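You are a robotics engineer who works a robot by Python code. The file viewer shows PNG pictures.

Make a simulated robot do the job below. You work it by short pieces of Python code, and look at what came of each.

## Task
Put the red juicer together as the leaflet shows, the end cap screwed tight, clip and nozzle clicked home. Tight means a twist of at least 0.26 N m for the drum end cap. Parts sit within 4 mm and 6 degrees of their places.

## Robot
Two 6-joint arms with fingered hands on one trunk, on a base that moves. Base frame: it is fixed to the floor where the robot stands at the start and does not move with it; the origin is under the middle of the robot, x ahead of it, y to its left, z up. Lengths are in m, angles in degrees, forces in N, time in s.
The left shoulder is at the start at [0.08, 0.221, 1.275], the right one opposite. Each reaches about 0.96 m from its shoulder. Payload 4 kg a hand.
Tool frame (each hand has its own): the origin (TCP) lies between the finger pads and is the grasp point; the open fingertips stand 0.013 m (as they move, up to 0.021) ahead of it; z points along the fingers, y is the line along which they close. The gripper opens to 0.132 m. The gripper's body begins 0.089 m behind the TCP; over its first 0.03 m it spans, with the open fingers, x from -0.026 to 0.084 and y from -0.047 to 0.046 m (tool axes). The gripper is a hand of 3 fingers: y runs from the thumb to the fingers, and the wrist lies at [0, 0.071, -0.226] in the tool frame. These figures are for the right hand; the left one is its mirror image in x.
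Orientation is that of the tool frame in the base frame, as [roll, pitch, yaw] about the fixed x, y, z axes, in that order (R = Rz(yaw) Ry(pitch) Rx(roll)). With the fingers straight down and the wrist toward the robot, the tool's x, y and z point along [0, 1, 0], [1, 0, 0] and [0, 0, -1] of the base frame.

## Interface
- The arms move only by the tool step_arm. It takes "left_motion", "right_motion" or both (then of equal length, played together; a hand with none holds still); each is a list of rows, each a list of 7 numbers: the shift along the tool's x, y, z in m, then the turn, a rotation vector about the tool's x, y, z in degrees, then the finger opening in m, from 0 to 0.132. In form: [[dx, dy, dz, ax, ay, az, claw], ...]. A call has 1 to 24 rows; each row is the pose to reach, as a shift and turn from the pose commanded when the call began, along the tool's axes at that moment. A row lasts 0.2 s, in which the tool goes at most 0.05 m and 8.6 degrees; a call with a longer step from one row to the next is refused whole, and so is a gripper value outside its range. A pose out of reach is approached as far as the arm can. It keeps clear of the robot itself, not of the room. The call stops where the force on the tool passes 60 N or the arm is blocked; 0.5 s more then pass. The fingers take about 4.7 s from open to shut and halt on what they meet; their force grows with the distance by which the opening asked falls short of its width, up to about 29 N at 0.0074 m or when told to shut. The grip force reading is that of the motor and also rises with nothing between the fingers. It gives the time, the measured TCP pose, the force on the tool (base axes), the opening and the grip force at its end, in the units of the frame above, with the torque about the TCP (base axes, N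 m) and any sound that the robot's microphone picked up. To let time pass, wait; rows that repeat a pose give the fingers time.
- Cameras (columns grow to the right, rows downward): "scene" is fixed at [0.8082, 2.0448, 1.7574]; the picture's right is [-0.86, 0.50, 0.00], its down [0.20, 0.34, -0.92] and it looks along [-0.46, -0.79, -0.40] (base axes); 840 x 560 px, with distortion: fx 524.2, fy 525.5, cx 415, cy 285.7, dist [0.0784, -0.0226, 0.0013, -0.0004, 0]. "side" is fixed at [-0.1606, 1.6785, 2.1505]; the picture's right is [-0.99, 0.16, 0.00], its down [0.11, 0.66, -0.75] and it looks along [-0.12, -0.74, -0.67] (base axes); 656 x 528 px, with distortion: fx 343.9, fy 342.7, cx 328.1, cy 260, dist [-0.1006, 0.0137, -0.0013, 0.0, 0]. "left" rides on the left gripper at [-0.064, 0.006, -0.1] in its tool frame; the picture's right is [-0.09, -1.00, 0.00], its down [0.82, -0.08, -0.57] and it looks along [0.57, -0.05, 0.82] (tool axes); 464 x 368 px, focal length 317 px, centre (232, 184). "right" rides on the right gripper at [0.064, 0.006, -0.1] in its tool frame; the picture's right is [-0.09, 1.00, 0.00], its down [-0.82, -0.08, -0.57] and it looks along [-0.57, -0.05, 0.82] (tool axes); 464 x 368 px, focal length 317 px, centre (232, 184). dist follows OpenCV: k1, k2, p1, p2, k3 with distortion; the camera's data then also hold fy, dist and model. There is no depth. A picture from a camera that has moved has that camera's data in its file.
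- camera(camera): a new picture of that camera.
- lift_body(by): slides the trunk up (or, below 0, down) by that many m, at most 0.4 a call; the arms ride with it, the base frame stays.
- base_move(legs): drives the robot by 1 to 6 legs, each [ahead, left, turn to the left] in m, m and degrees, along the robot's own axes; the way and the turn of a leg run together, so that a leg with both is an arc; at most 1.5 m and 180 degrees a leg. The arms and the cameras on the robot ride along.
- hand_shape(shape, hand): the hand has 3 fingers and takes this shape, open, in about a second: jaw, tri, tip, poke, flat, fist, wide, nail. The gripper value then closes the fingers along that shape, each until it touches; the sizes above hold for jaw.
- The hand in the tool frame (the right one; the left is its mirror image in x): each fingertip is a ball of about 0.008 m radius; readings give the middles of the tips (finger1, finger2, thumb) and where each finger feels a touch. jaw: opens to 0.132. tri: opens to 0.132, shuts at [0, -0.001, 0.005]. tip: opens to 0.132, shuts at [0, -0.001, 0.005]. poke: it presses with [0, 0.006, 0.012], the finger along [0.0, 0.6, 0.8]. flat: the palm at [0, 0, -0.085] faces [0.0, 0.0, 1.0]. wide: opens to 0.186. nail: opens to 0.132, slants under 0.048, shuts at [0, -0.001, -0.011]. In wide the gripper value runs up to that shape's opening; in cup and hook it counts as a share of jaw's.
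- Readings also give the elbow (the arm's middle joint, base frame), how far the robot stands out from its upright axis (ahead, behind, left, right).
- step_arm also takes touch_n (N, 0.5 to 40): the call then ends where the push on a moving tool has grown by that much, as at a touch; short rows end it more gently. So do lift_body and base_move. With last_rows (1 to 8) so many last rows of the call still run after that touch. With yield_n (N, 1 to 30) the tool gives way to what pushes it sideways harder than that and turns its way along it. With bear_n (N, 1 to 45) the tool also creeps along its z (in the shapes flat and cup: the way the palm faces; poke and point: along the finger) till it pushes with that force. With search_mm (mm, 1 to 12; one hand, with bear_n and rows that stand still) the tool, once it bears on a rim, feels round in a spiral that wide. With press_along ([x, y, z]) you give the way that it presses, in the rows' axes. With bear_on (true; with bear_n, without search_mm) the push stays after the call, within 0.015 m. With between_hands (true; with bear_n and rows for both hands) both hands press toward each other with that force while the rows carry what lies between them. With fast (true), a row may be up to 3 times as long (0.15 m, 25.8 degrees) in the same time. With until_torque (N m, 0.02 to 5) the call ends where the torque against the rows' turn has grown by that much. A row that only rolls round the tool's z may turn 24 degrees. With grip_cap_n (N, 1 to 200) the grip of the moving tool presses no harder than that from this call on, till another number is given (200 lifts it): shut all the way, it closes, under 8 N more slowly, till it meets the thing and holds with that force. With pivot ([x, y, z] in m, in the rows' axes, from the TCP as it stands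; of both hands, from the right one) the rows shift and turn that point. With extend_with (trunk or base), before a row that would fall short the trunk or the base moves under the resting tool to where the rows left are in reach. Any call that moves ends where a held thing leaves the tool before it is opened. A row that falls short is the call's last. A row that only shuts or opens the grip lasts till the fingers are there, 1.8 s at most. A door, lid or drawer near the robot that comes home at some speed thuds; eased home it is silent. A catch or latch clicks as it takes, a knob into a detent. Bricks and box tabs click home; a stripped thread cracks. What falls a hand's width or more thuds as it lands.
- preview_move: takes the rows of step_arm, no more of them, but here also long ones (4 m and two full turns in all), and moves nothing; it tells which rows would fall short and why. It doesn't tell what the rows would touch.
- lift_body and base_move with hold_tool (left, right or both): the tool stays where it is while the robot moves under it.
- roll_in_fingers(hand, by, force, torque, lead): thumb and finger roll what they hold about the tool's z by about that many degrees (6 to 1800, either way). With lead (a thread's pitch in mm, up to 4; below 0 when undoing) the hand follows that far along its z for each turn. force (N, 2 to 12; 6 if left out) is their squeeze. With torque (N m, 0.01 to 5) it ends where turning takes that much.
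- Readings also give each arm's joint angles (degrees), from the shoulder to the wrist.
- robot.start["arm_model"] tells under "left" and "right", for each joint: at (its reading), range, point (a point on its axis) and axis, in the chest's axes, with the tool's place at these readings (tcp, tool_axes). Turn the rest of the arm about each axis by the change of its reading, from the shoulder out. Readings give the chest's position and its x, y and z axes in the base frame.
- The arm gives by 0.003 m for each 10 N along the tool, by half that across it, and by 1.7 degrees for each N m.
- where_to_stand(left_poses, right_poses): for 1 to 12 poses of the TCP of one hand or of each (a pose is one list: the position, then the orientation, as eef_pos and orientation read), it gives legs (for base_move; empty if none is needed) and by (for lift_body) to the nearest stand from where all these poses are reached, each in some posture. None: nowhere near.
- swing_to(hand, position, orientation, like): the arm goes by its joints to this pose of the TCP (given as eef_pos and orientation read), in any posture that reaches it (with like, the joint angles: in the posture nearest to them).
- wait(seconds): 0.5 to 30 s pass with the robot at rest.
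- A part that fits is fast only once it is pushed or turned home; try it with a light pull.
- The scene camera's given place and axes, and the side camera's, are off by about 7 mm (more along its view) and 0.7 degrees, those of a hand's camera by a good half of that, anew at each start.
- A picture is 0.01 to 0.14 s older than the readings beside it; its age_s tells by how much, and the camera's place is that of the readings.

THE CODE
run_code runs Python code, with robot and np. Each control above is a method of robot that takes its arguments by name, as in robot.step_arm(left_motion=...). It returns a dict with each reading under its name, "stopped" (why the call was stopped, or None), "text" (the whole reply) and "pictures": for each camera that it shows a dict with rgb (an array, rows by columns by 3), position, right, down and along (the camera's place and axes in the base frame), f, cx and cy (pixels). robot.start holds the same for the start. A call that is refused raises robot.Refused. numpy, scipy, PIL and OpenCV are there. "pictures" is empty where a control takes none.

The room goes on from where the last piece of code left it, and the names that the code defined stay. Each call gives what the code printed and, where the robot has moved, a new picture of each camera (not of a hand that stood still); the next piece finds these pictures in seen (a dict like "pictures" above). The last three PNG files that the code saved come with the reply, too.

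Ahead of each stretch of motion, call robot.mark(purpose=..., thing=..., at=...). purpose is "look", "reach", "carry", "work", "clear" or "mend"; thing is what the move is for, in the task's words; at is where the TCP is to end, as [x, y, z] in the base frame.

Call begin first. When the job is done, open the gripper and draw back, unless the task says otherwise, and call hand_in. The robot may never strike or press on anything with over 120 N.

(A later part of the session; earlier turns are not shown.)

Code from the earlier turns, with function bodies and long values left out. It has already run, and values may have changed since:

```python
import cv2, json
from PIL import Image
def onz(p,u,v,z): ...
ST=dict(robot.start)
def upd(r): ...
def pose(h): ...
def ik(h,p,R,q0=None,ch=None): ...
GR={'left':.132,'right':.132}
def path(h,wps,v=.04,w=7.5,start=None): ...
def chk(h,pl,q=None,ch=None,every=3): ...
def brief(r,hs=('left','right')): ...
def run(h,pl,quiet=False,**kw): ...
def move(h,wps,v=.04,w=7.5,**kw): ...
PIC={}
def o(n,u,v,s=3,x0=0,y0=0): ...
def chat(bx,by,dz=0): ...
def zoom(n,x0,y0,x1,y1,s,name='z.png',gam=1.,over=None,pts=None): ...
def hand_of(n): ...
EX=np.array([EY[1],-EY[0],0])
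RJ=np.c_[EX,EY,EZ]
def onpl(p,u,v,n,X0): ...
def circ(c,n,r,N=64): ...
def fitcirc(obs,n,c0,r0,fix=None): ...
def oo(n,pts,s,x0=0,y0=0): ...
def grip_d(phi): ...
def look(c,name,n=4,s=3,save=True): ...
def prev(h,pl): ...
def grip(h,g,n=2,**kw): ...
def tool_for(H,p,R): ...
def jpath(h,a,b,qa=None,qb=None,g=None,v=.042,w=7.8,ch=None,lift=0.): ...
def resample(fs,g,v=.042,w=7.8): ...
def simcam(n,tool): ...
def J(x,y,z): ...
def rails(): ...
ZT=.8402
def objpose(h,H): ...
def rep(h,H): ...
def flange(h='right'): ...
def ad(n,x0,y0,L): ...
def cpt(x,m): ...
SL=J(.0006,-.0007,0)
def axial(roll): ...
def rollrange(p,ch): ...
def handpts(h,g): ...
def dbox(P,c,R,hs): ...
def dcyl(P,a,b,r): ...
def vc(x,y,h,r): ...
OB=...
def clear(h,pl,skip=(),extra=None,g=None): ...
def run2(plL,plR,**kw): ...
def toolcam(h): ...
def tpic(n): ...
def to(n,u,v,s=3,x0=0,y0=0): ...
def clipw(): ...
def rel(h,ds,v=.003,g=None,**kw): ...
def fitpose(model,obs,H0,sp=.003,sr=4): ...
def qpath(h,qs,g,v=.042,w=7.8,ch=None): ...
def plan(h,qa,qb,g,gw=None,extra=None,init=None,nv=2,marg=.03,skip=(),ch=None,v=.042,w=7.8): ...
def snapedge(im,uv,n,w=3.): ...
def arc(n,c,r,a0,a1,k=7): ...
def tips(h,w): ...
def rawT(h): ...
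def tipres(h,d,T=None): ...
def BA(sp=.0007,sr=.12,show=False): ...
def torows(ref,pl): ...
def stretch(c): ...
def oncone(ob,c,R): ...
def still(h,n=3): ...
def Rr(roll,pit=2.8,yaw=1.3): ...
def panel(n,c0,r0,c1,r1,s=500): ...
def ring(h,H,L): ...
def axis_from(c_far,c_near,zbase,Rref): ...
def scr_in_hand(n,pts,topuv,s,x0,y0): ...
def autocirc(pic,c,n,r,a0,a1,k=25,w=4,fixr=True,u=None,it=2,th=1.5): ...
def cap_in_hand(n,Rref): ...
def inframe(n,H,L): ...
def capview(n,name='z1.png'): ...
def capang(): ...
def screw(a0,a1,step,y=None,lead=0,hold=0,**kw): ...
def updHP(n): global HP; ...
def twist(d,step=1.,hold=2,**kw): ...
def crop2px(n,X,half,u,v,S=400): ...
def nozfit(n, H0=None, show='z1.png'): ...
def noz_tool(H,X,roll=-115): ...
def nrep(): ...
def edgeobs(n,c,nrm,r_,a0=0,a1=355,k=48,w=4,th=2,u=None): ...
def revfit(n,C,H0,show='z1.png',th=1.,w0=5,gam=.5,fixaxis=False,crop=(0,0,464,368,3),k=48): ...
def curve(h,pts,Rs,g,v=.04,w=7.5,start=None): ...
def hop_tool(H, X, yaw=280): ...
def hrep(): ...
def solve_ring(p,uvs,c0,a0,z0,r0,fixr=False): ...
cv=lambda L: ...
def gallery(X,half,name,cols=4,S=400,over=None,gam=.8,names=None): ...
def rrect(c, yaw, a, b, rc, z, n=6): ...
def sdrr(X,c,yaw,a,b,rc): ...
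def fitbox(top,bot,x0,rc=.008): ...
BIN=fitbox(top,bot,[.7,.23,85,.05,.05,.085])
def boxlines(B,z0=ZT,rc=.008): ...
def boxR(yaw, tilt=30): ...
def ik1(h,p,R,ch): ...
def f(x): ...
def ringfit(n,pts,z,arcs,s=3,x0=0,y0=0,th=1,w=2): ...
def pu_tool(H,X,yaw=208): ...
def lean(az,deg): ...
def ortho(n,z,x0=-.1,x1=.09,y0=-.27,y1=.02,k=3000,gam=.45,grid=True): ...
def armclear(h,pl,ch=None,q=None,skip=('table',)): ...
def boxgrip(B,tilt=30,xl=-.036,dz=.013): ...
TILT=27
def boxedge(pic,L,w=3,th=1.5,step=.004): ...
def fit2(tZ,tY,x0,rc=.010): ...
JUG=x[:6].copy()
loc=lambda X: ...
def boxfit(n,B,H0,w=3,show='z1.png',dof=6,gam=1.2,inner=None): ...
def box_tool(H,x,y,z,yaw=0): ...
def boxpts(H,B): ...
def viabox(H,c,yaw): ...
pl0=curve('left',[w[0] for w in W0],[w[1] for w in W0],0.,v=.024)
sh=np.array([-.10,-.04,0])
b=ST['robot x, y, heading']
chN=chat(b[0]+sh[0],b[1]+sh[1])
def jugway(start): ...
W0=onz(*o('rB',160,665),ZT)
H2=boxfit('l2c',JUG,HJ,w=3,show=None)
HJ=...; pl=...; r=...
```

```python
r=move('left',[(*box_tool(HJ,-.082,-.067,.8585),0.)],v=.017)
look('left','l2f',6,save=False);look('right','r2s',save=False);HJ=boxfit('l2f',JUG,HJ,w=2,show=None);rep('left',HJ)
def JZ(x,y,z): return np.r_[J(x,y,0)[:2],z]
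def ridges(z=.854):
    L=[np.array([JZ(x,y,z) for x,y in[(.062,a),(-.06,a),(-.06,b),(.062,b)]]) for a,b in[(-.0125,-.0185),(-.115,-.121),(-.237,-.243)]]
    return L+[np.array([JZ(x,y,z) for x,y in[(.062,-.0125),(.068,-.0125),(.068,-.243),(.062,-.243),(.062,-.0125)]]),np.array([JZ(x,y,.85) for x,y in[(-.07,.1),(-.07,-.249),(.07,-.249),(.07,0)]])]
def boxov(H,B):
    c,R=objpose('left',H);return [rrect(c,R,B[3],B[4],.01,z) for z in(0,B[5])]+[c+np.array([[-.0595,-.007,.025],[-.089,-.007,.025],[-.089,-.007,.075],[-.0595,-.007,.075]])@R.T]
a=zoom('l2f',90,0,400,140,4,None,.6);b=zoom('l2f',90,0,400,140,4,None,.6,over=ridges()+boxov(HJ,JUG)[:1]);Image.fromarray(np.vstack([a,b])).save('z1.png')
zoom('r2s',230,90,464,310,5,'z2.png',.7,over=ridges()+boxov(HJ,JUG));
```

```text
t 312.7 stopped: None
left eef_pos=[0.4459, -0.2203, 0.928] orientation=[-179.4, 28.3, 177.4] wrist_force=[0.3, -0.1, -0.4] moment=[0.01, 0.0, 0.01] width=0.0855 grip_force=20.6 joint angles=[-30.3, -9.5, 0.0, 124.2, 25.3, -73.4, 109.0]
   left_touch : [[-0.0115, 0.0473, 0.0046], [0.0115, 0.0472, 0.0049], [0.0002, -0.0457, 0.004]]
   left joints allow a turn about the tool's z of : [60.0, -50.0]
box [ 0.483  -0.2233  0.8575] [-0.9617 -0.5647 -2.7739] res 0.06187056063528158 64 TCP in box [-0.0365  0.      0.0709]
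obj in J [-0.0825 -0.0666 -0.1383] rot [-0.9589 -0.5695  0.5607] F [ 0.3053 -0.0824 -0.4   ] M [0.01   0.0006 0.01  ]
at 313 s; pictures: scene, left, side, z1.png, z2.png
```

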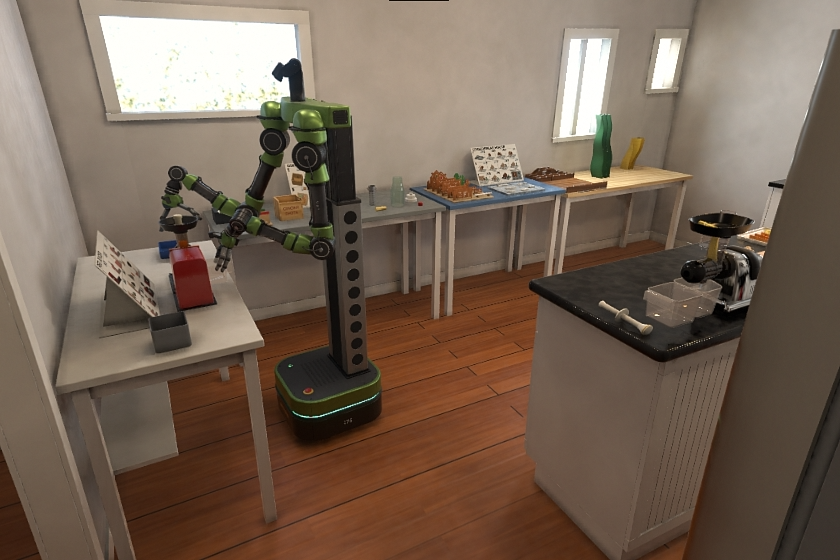

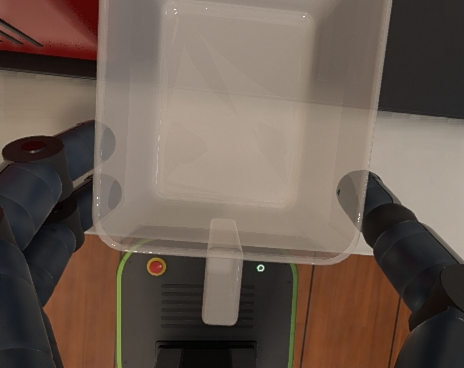

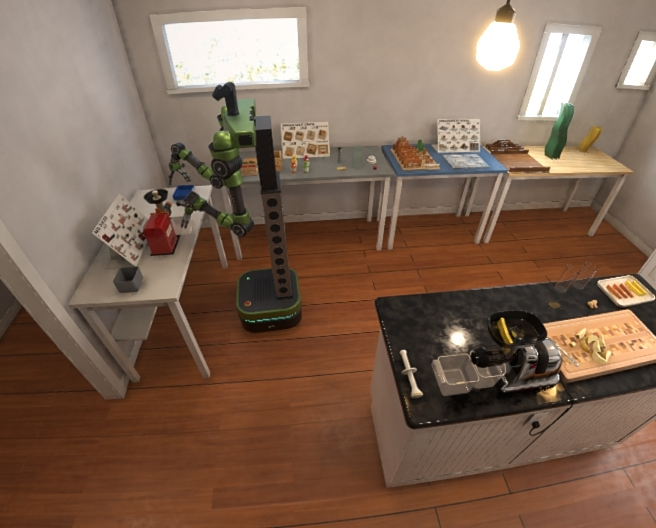

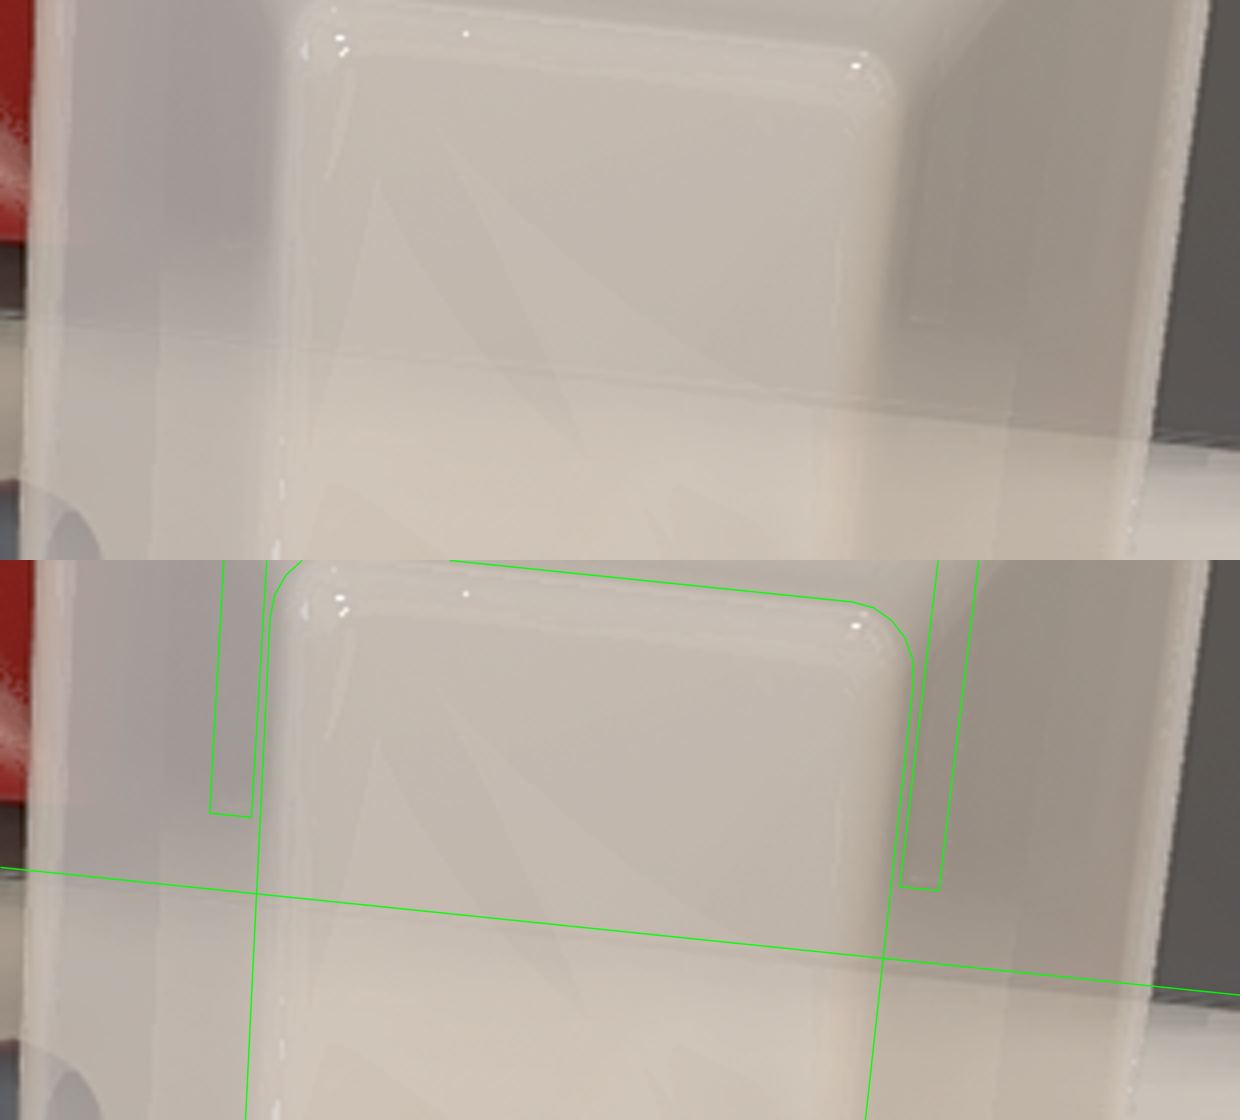

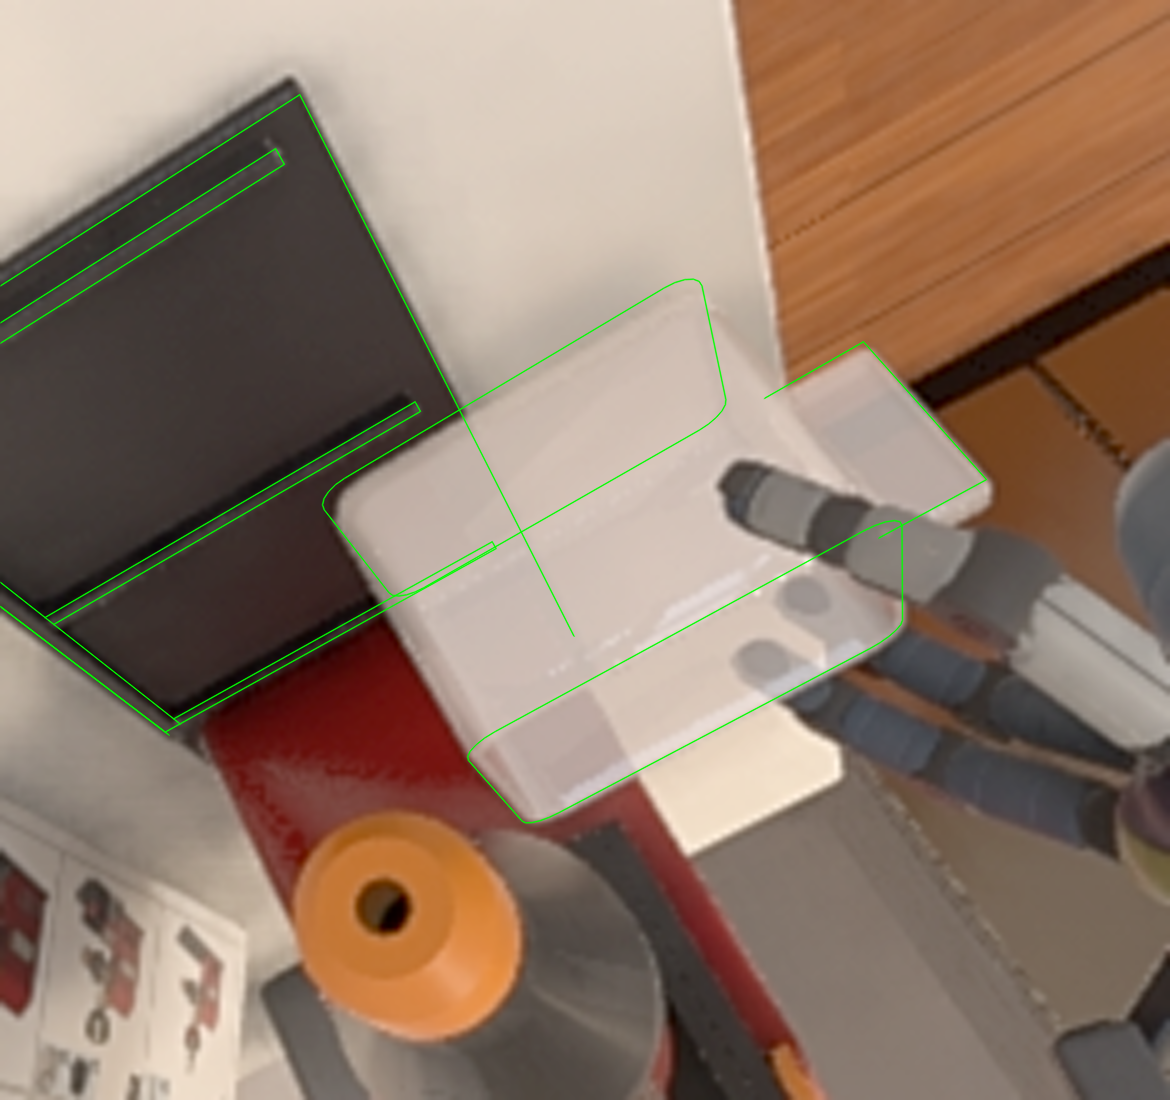

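```python
Rp=boxR(-3.34,27.7);HJ=(-(Rp.T@RJ)@[-.0365,0,.0709],Rp.T@RJ)
pl=path('left',[(*box_tool(HJ,-.045,-.0678,.8575),0.,.0125),(*box_tool(HJ,-.044,-.0678,.845),0.,.002)]);clear('left',pl,g=.092);clear('left',pl[-3:],g=.104)
r=run('left',pl,touch_n=2.5);rep('left',HJ)
look('left','l2g',6,save=False);look('right','r2t',save=False);boxfit('l2g',JUG,HJ,w=2,show=None)
def hp(n,x0,y0,x1,y1,s,k=6):
    g=PIC[n]['rgb'].astype(float).mean(2);g=(g-cv2.GaussianBlur(g,(0,0),5))*k+128
    return dict(PIC[n],rgb=np.dstack([g.clip(0,255).astype(np.uint8)]*3)),x0,y0,x1,y1,s
a=zoom(*hp('l2g',60,60,400,200,4,14),None);b=zoom('l2g',60,60,400,200,4,None,.6,over=ridges()+boxov(HJ,JUG)[:1]);Image.fromarray(np.vstack([a,b])).save('z1.png')
zoom('r2t',230,90,464,310,5,'z2.png',.7,over=ridges()+boxov(HJ,JUG));
```

```text
left 11 rows; clearance {'table': (0.057, 10), 'body': (-0.002, 8), 'drum': (0.029, 10), 'chute': (0.03, 9), 'clip': (0.032, 9), 'cap': (0.031, 10), 'hopper': (0.037, 3), 'plate': (0.046, 10)}
left 3 rows; clearance {'table': (0.057, 2), 'body': (-0.002, 2), 'drum': (0.029, 2), 'chute': (0.03, 1), 'clip': (0.032, 1), 'cap': (0.031, 2), 'hopper': (0.046, 0), 'plate': (0.046, 2)}
t 316.2 stopped: stopped in row 11 (left hand): the force on the tool changed by as much as was asked; the commanded pose now lies on the row's line, as far along as the tool got
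left eef_pos=[0.4871, -0.2272, 0.9192] orientation=[179.8, 27.7, 176.4] wrist_force=[0.6, 0.9, -0.1] moment=[0.06, 0.0, 0.0] width=0.0854 grip_force=20.5 joint angles=[-27.9, -3.7, 0.0, 117.2, 26.9, -74.2, 106.0]
   left_touch : [[-0.0122, 0.0464, 0.005], [0.0111, 0.0464, 0.0039], [0.0001, -0.0451, 0.0041]]
   left joints allow a turn about the tool's z of : [60.0, -50.0]
   stopped in row 11 (left hand) : the force on the tool changed by as much as was asked; the commanded pose now lies on the row's line, as far along as the tool got
obj in J [-0.0417 -0.0701 -0.1475] rot [ 0.1771 -0.0004 -0.167 ] F [ 0.5466  0.9334 -0.1   ] M [0.0599 0.0035 0.    ]
box [ 0.524  -0.2289  0.8485] [ 0.4722 -0.0833 -3.3537] res 0.06889958688737798 64 TCP in box [-0.0369  0.0001  0.0708]
at 316 s; pictures: scene, left, side, z1.png, z2.png
```

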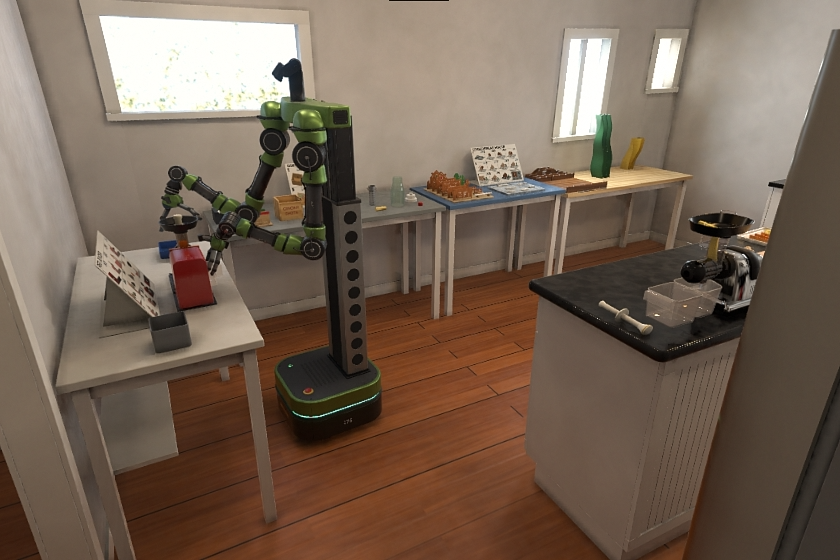

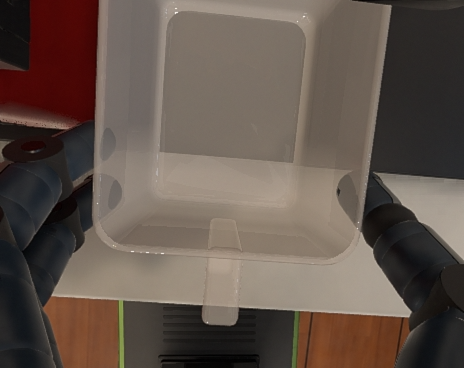

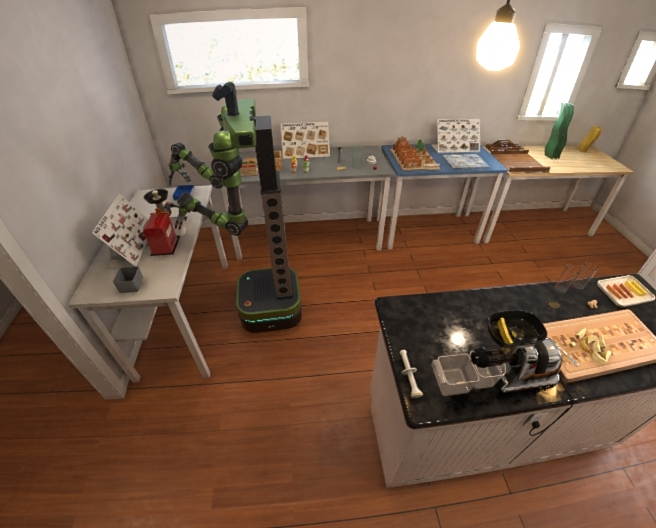

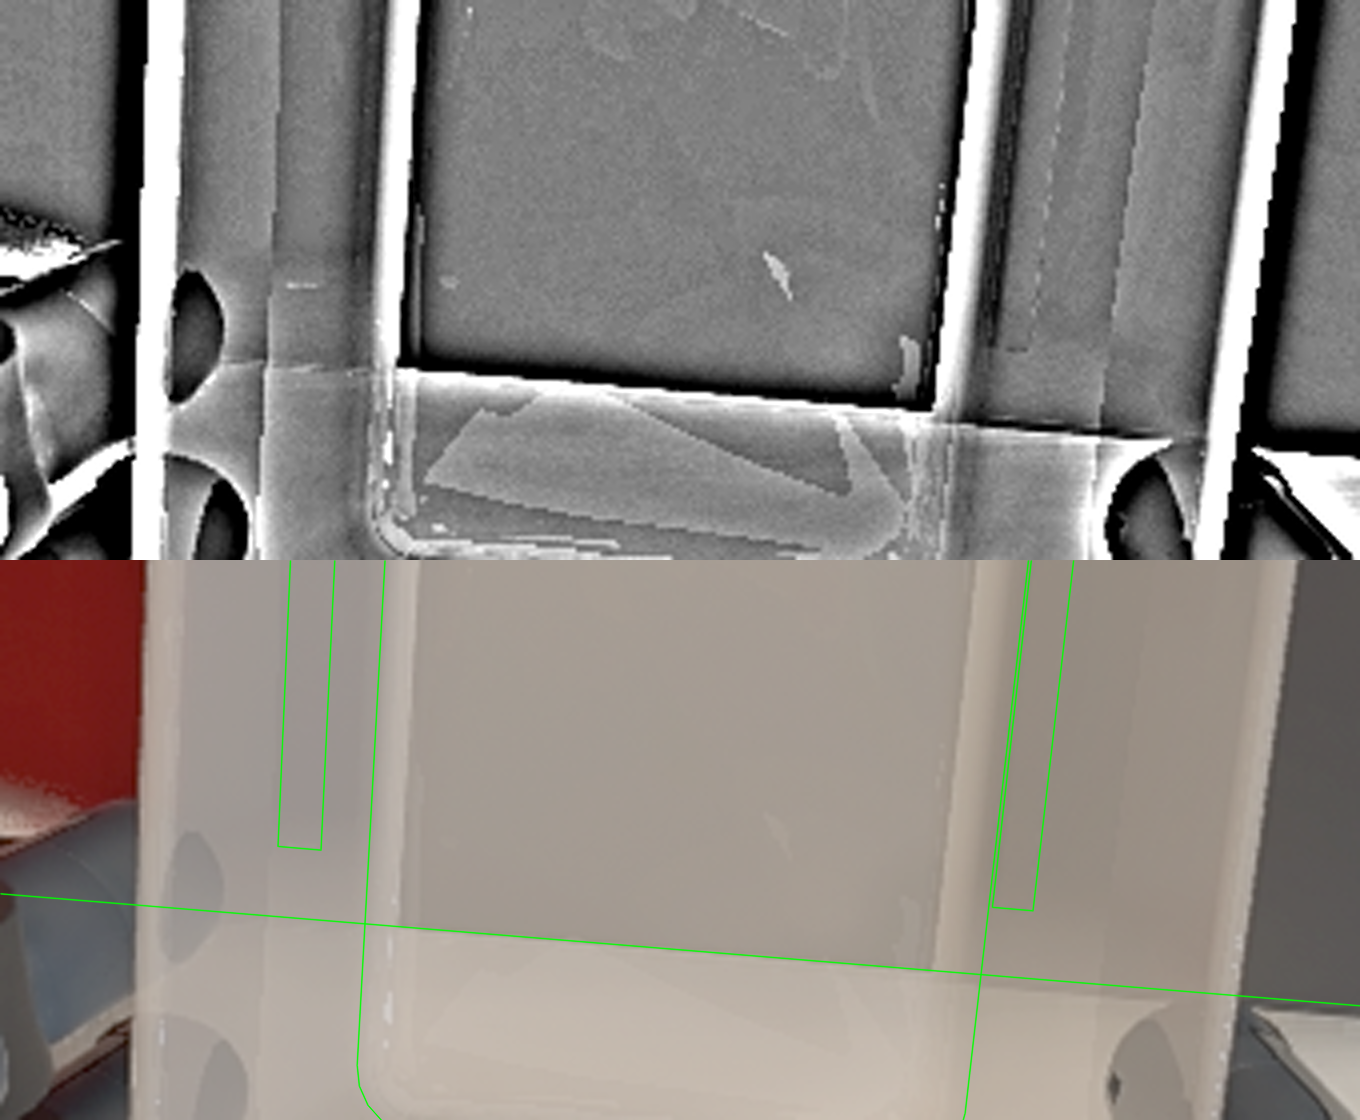

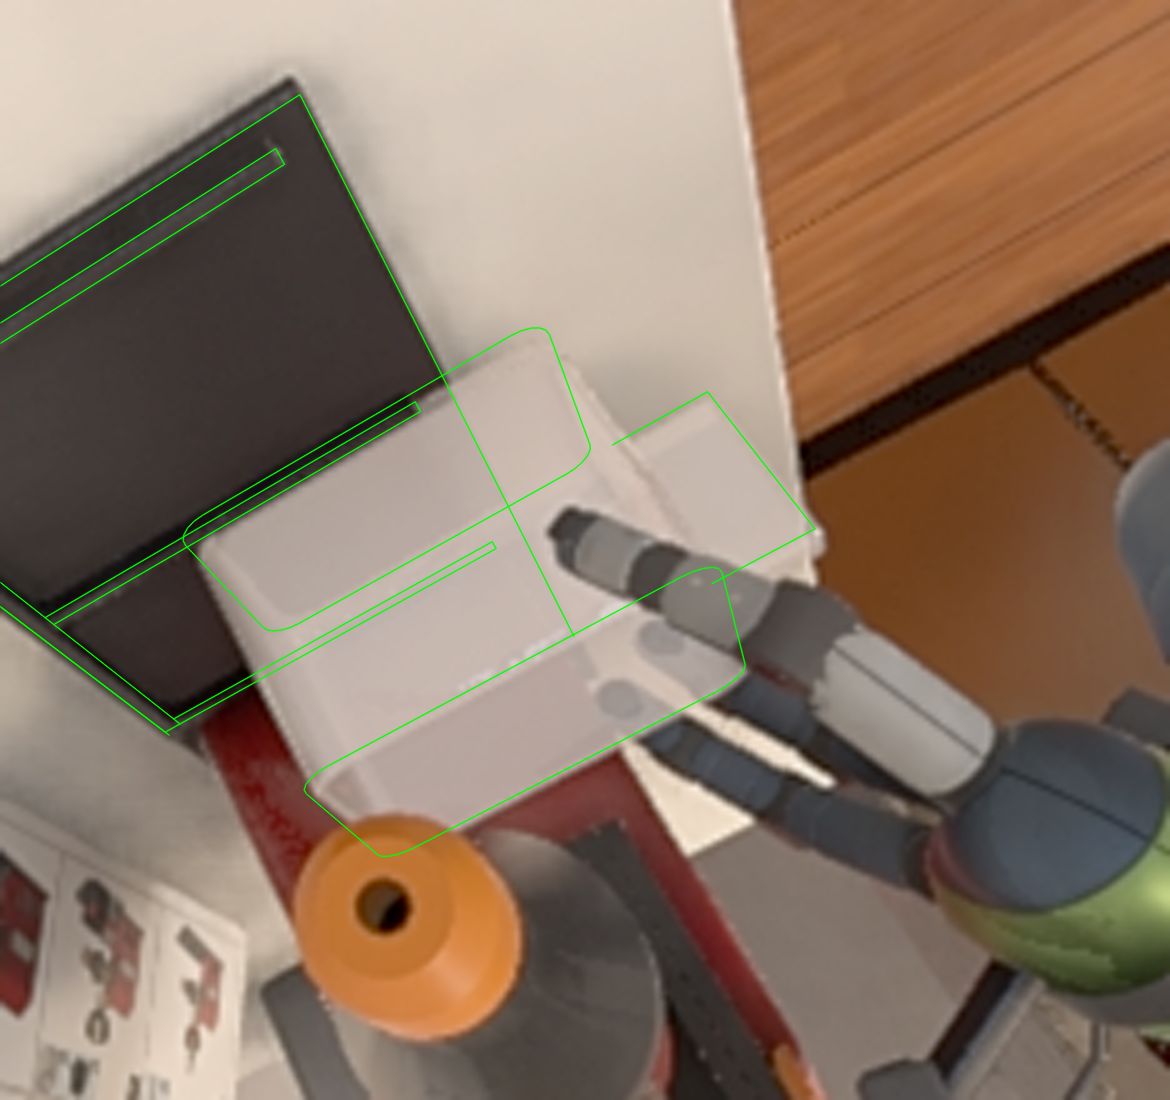

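```python
cj,Rj=objpose('left',HJ);Rj=RJ
Rt_=boxR(-3.34,55);pt=cj+Rj@[-.0772,0,.0525]-Rt_@[0,-.0004,.0045]
robot.mark(purpose='reach',thing='jug handle',at=pt.tolist())
grip('left',.101,1)
tp,tR=pose('left');pl=path('left',[(pt-.002*EX,Rt_,.101)],v=.012,w=6);pl+=[(pt-.001*EX,Rt_,.04)]
r=run('left',pl);look('left','l2h',6,save=False);look('right','r2u',save=False)
tp,tR=pose('left');HJ=boxfit('l2h',JUG,(tR.T@(cj-tp),tR.T@Rj),w=6,dof=3,gam=.8)
zoom('r2u',230,90,464,310,5,'z2.png',.7,over=ridges()+boxov(HJ,JUG));
```

```text
t 317.3 stopped: None
left eef_pos=[0.4869, -0.2272, 0.9194] orientation=[179.9, 27.8, 176.4] wrist_force=[0.1, 0.0, -0.2] moment=[-0.02, 0.02, 0.03] width=0.1 grip_force=0.0 joint angles=[-27.8, -3.7, 0.0, 117.2, 27.0, -74.1, 105.9]
   left_mean force : [-0.02, 0.11, -0.29]
   right_mean force : [0.01, 0.1, -0.03]
   left joints allow a turn about the tool's z of : [60.0, -50.0]
[[-0.0117, 0.0582, 0.0046], [0.0116, 0.0581, 0.0053], [-0.0004, -0.0599, 0.0044]]
t 319.1 stopped: None
left eef_pos=[0.4411, -0.2234, 0.9032] orientation=[-179.9, 54.9, 176.7] wrist_force=[2.1, -0.2, -0.4] moment=[-0.02, 0.03, 0.03] width=0.0543 grip_force=5.3 joint angles=[-40.5, -22.8, 0.0, 118.9, 13.9, -33.1, 98.8]
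   left joints allow a turn about the tool's z of : [310.0, -20.0]
box [ 0.5259 -0.2298  0.8483] [ 0.      0.     -3.4951] res 0.0844711264304139 40 TCP in box [-0.0851  0.0012  0.0549]
at 320 s; pictures: scene, left, side, z1.png, z2.png
```

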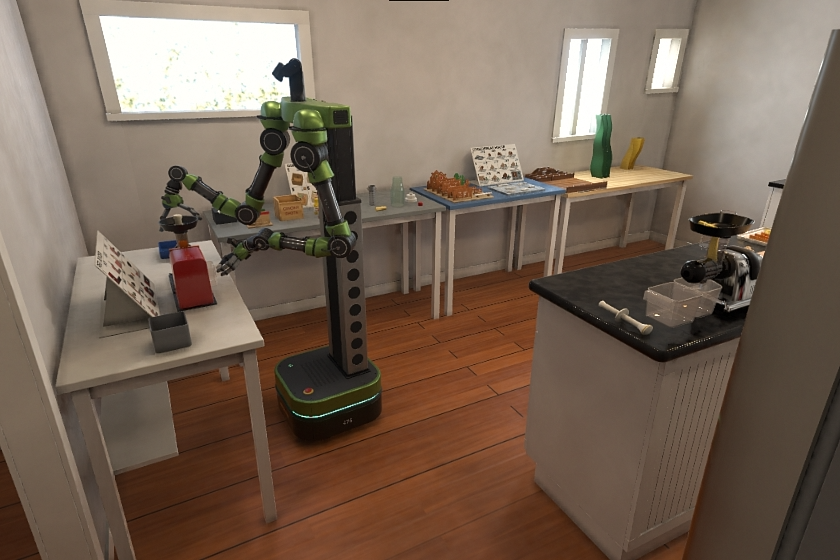

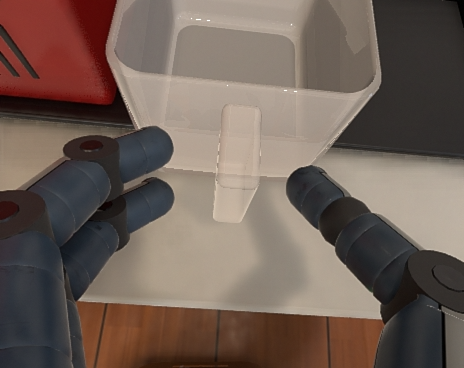

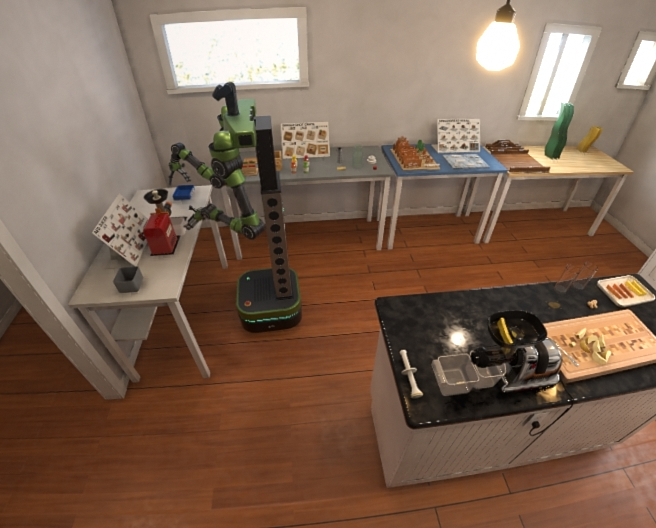

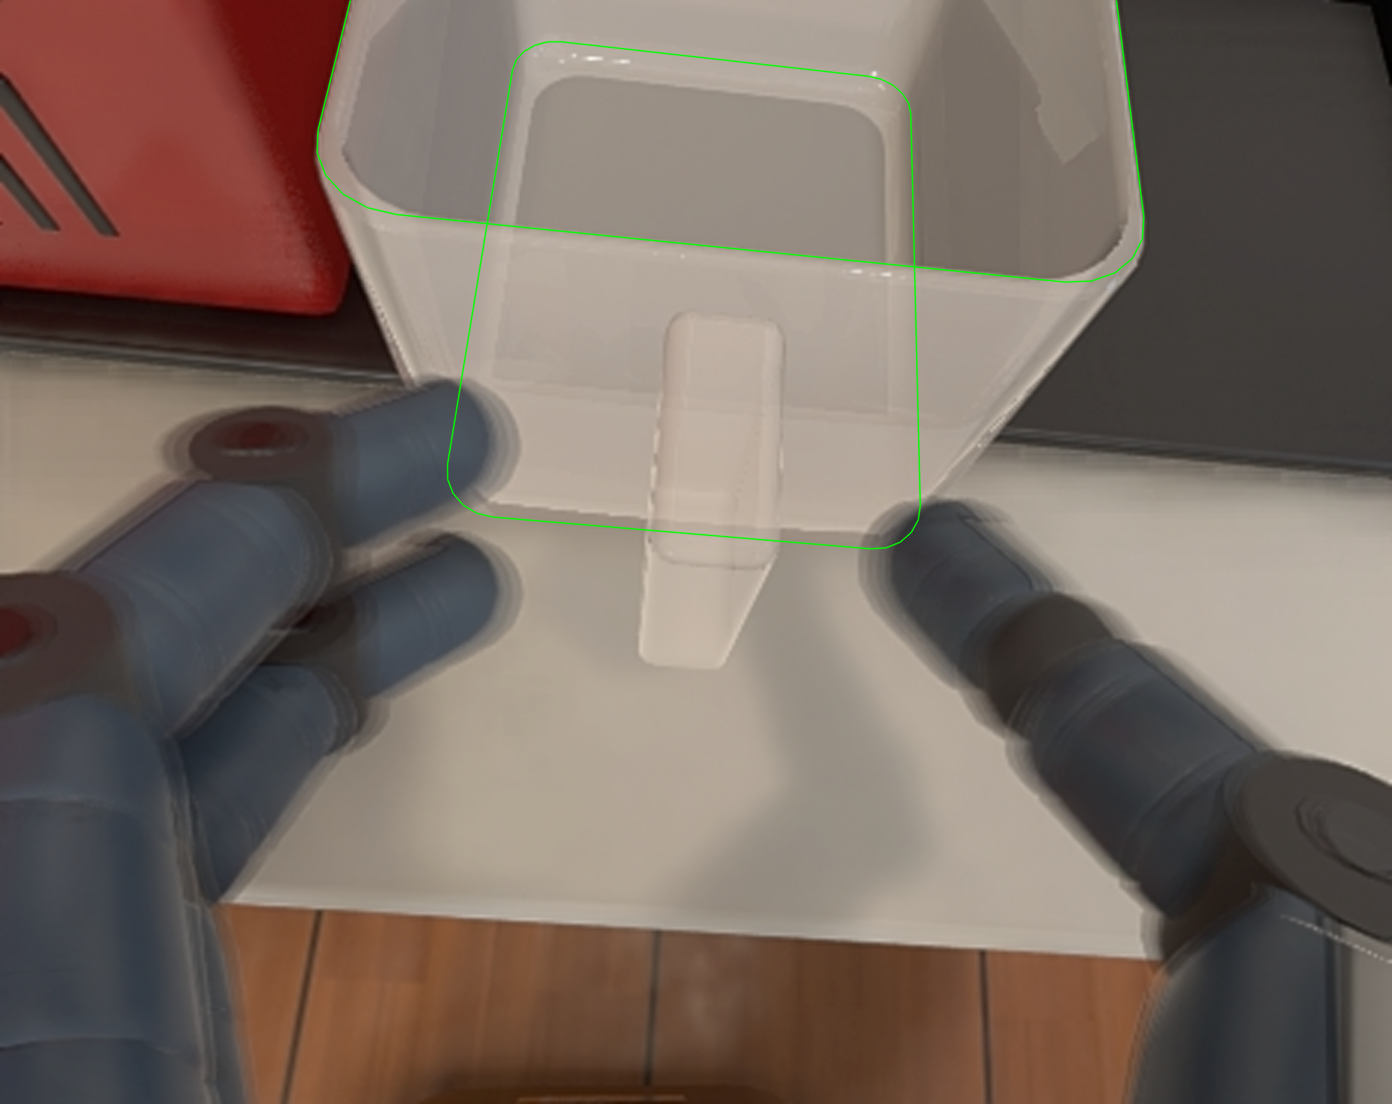

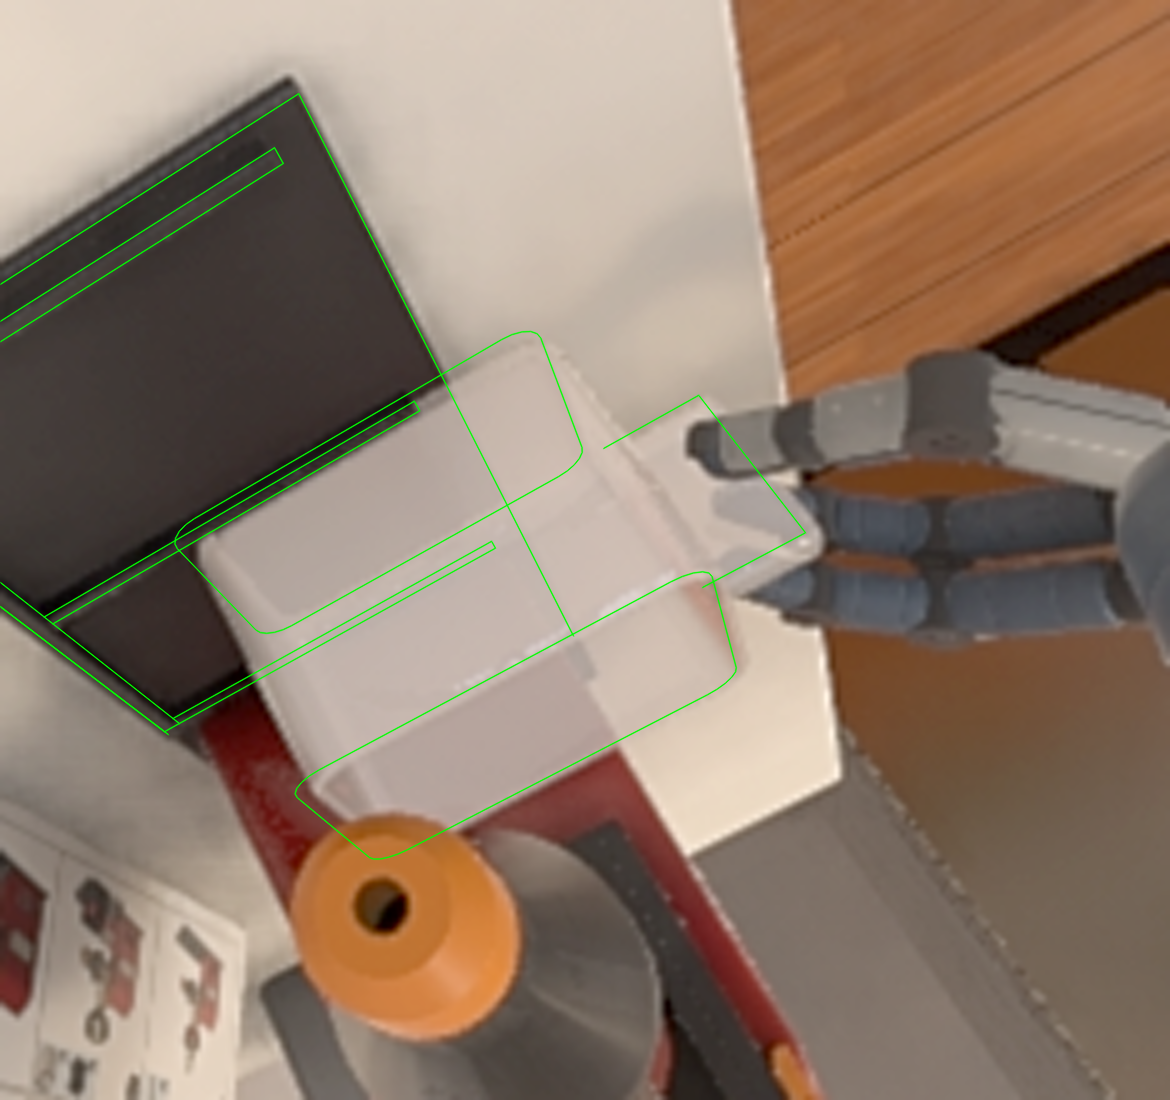

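```python
tp,tR=pose('left');d=tR.T@RJ@[.0015,-.0008,0]
r=upd(robot.step_arm(left_motion=[[*d,0,0,0,0.]]*3,grip_cap_n=14));GR['left']=0.;brief(r,('left',))
look('left','l2i',6,save=False);tp,tR=pose('left');HJ=boxfit('l2i',JUG,(HJ[0]-d-HJ[1][:,0]*.0024,HJ[1]),w=3,dof=3,show=None);rep('left',HJ)
c=RJ.T@(objpose('left',HJ)[0]-SL);dx,dy=-.0005-c[0],-.0672-c[1];print(dx,dy)
robot.mark(purpose='work',thing='jug',at=(tp+RJ@[dx,dy,0]).tolist())
r=rel('left',[[.012,dy*.7,.0004],[dx,dy,.0004]],v=.005,touch_n=4)
look('left','l2j',6,save=False);look('right','r2v',save=False);HJ=boxfit('l2j',JUG,HJ,w=3,dof=3,show=None);rep('left',HJ)
a=zoom(*hp('l2j',60,0,420,230,3,10),None);b=zoom('l2j',60,0,420,230,3,None,.6,over=ridges()+boxov(HJ,JUG)[:2]);Image.fromarray(np.vstack([a,b])).save('z1.png')
zoom('r2v',200,90,434,310,5,'z2.png',.7,over=ridges()+boxov(HJ,JUG));
```

```text
t 320.8 stopped: None
left eef_pos=[0.4419, -0.2248, 0.9034] orientation=[-179.9, 54.9, 176.7] wrist_force=[-0.3, 1.2, -0.3] moment=[0.02, 0.02, 0.02] width=0.0133 grip_force=0.0 joint angles=[-40.6, -22.4, 0.0, 118.7, 13.8, -33.3, 99.0]
   left_mean force : [0.24, 0.23, 0.05]
   left_touch : [[-0.0116, 0.0081, 0.0044], [0.0107, 0.0085, 0.0058], [0.0003, -0.0058, 0.0042]]
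   right_mean force : [-0.09, -0.36, 0.26]
   left joints allow a turn about the tool's z of : [310.0, -20.0]
box [ 0.5243 -0.2296  0.8485] [ 0.      0.     -3.6409] res 0.09702703468172577 40 TCP in box [-0.0825 -0.0004  0.0549]
obj in J [-0.041  -0.0705 -0.1473] rot [-0.      0.     -0.3015] F [-0.3694  1.1805 -0.3   ] M [0.0188 0.0211 0.02  ]
0.040457182403948175 0.0032734398082437943
t 323.0 stopped: None
left eef_pos=[0.4816, -0.2237, 0.9021] orientation=[179.9, 54.9, 176.6] wrist_force=[0.3, -0.5, 0.0] moment=[0.03, 0.02, 0.02] width=0.0125 grip_force=14.6 joint angles=[-34.7, -17.5, 0.0, 115.2, 21.8, -36.4, 90.1]
   left_touch : [[-0.0107, 0.008, 0.0038], [0.0117, 0.0077, 0.0053], [-0.0004, -0.0062, 0.0028]]
   left joints allow a turn about the tool's z of : [310.0, -20.0]
box [ 0.5641 -0.2289  0.8472] [ 0.115  -0.0004 -3.1186] res 0.19233248573446127 41 TCP in box [-0.0827  0.0008  0.0549]
obj in J [-0.0012 -0.0675 -0.1486] rot [ 0.115  -0.0002  0.2208] F [ 0.3286 -0.4817  0.    ] M [0.0288 0.0217 0.02  ]
at 323 s; pictures: scene, left, side, z1.png, z2.png
```

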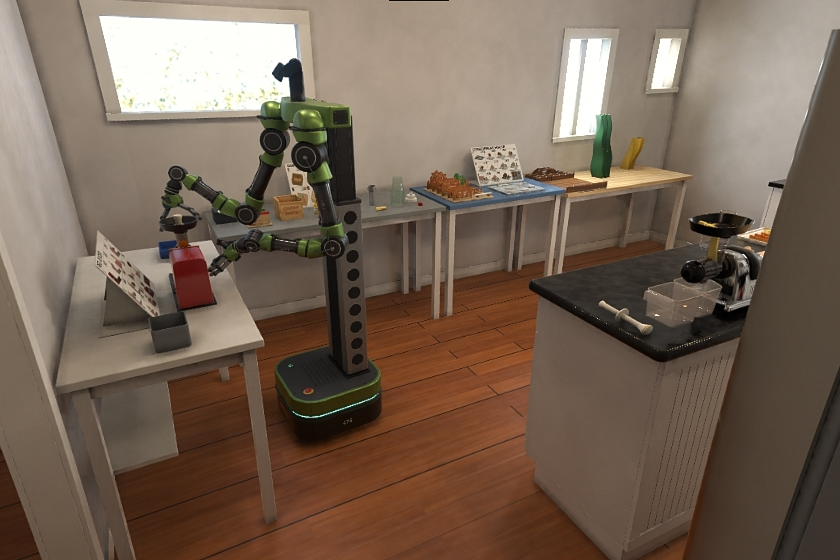

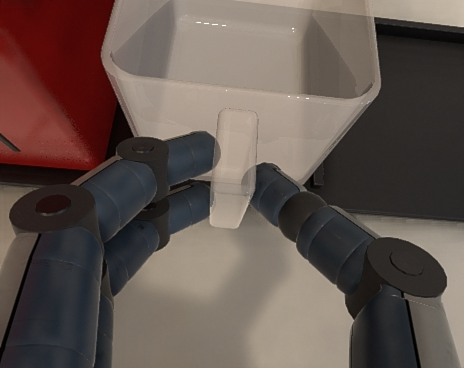

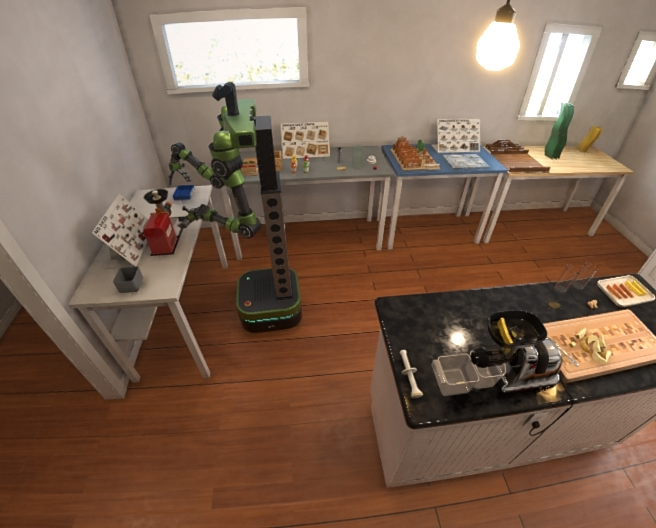

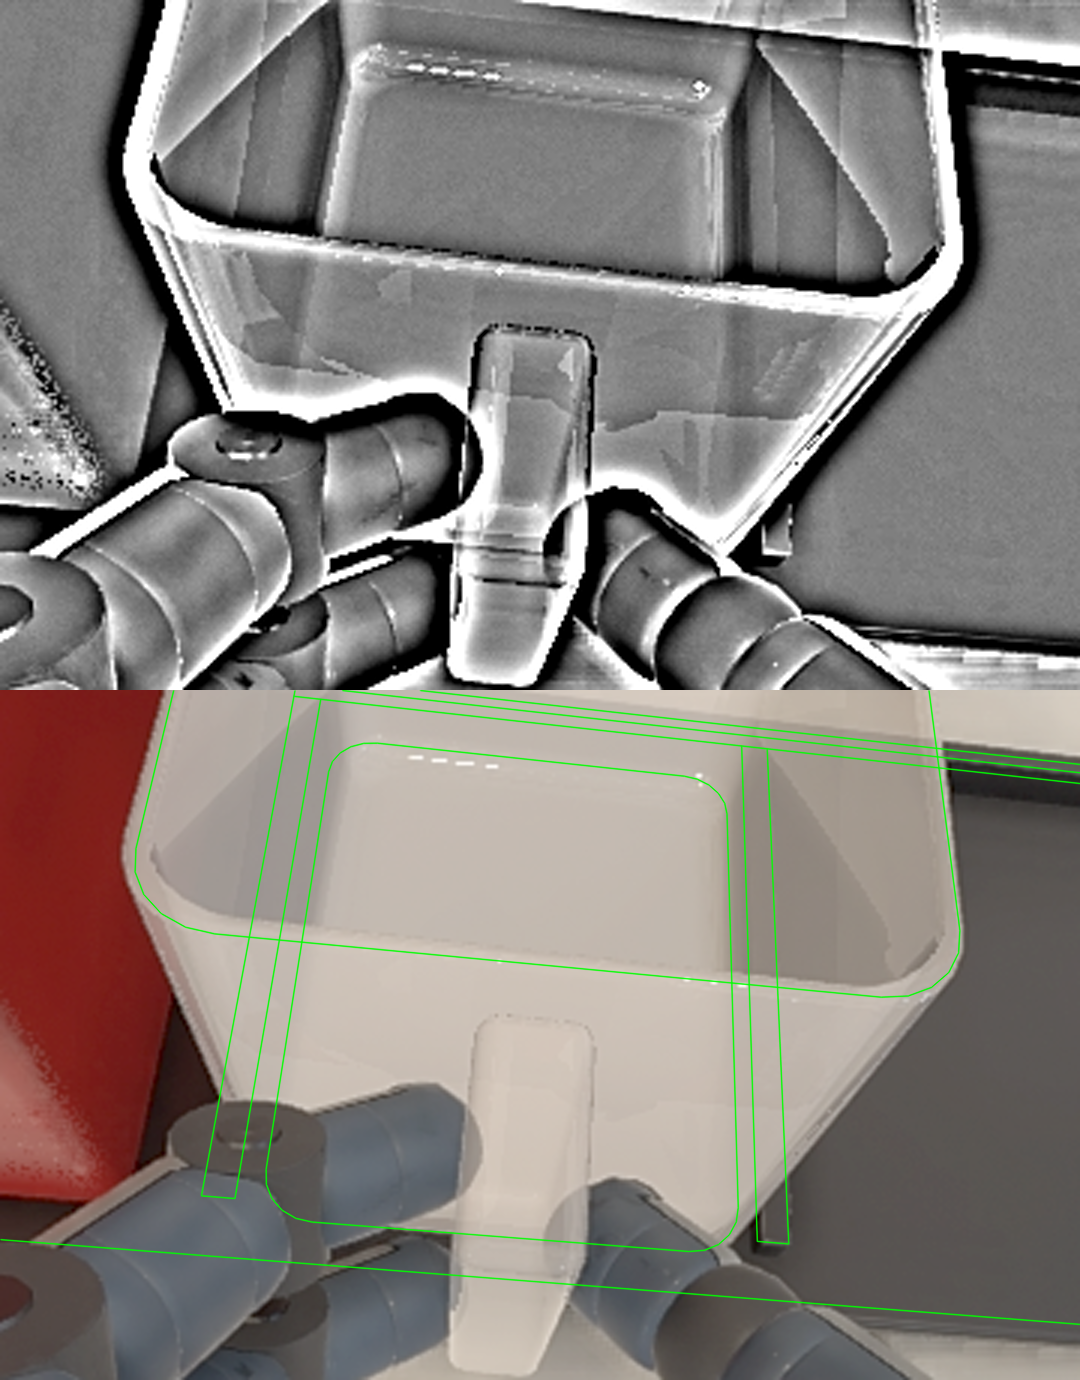

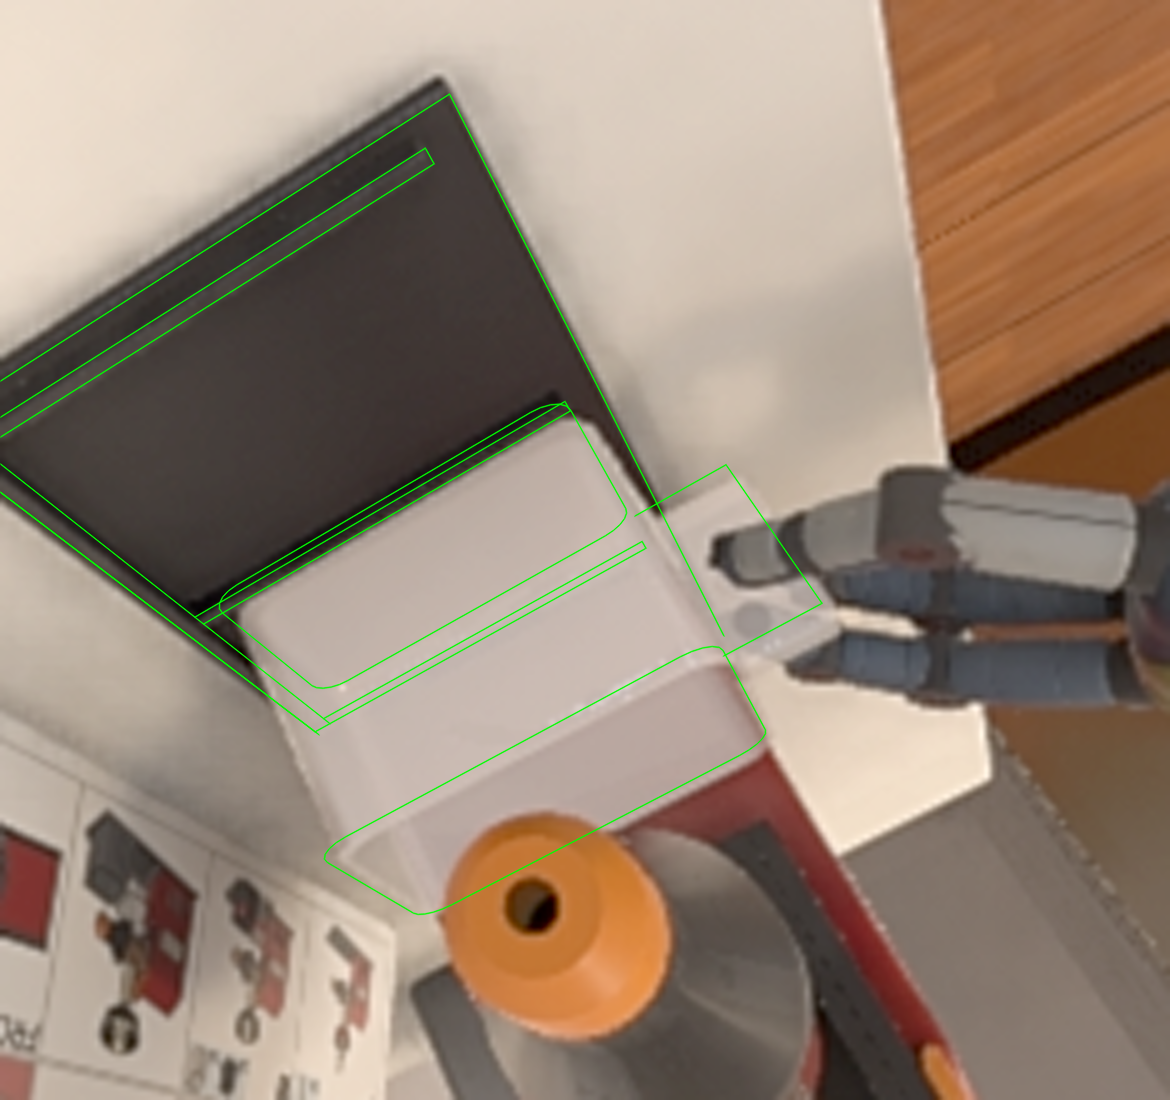

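```python
a=zoom('r2v',235,160,375,280,7,None,.9)
ov=[rrect(JZ(-.004,-.0672,.8485),RJ,.0595,.046,.01,z) for z in(.0845,)]+[rrect(JZ(-.004,-.0672,.8485),RJ,.0595,.046,.01,.004)]
b=zoom('r2v',235,160,375,280,7,None,.6,over=ov+ridges());Image.fromarray(np.hstack([a,b])).save('z1.png')
Image.fromarray(np.hstack([ortho('l2j',.854,y0=-.2,y1=.04),ortho('l2j',.933,y0=-.2,y1=.04,gam=1.),ortho('r2v',.854,y0=-.2,y1=.04)])).save('z2.png')
```

```text
at 323 s; pictures: z1.png, z2.png
```

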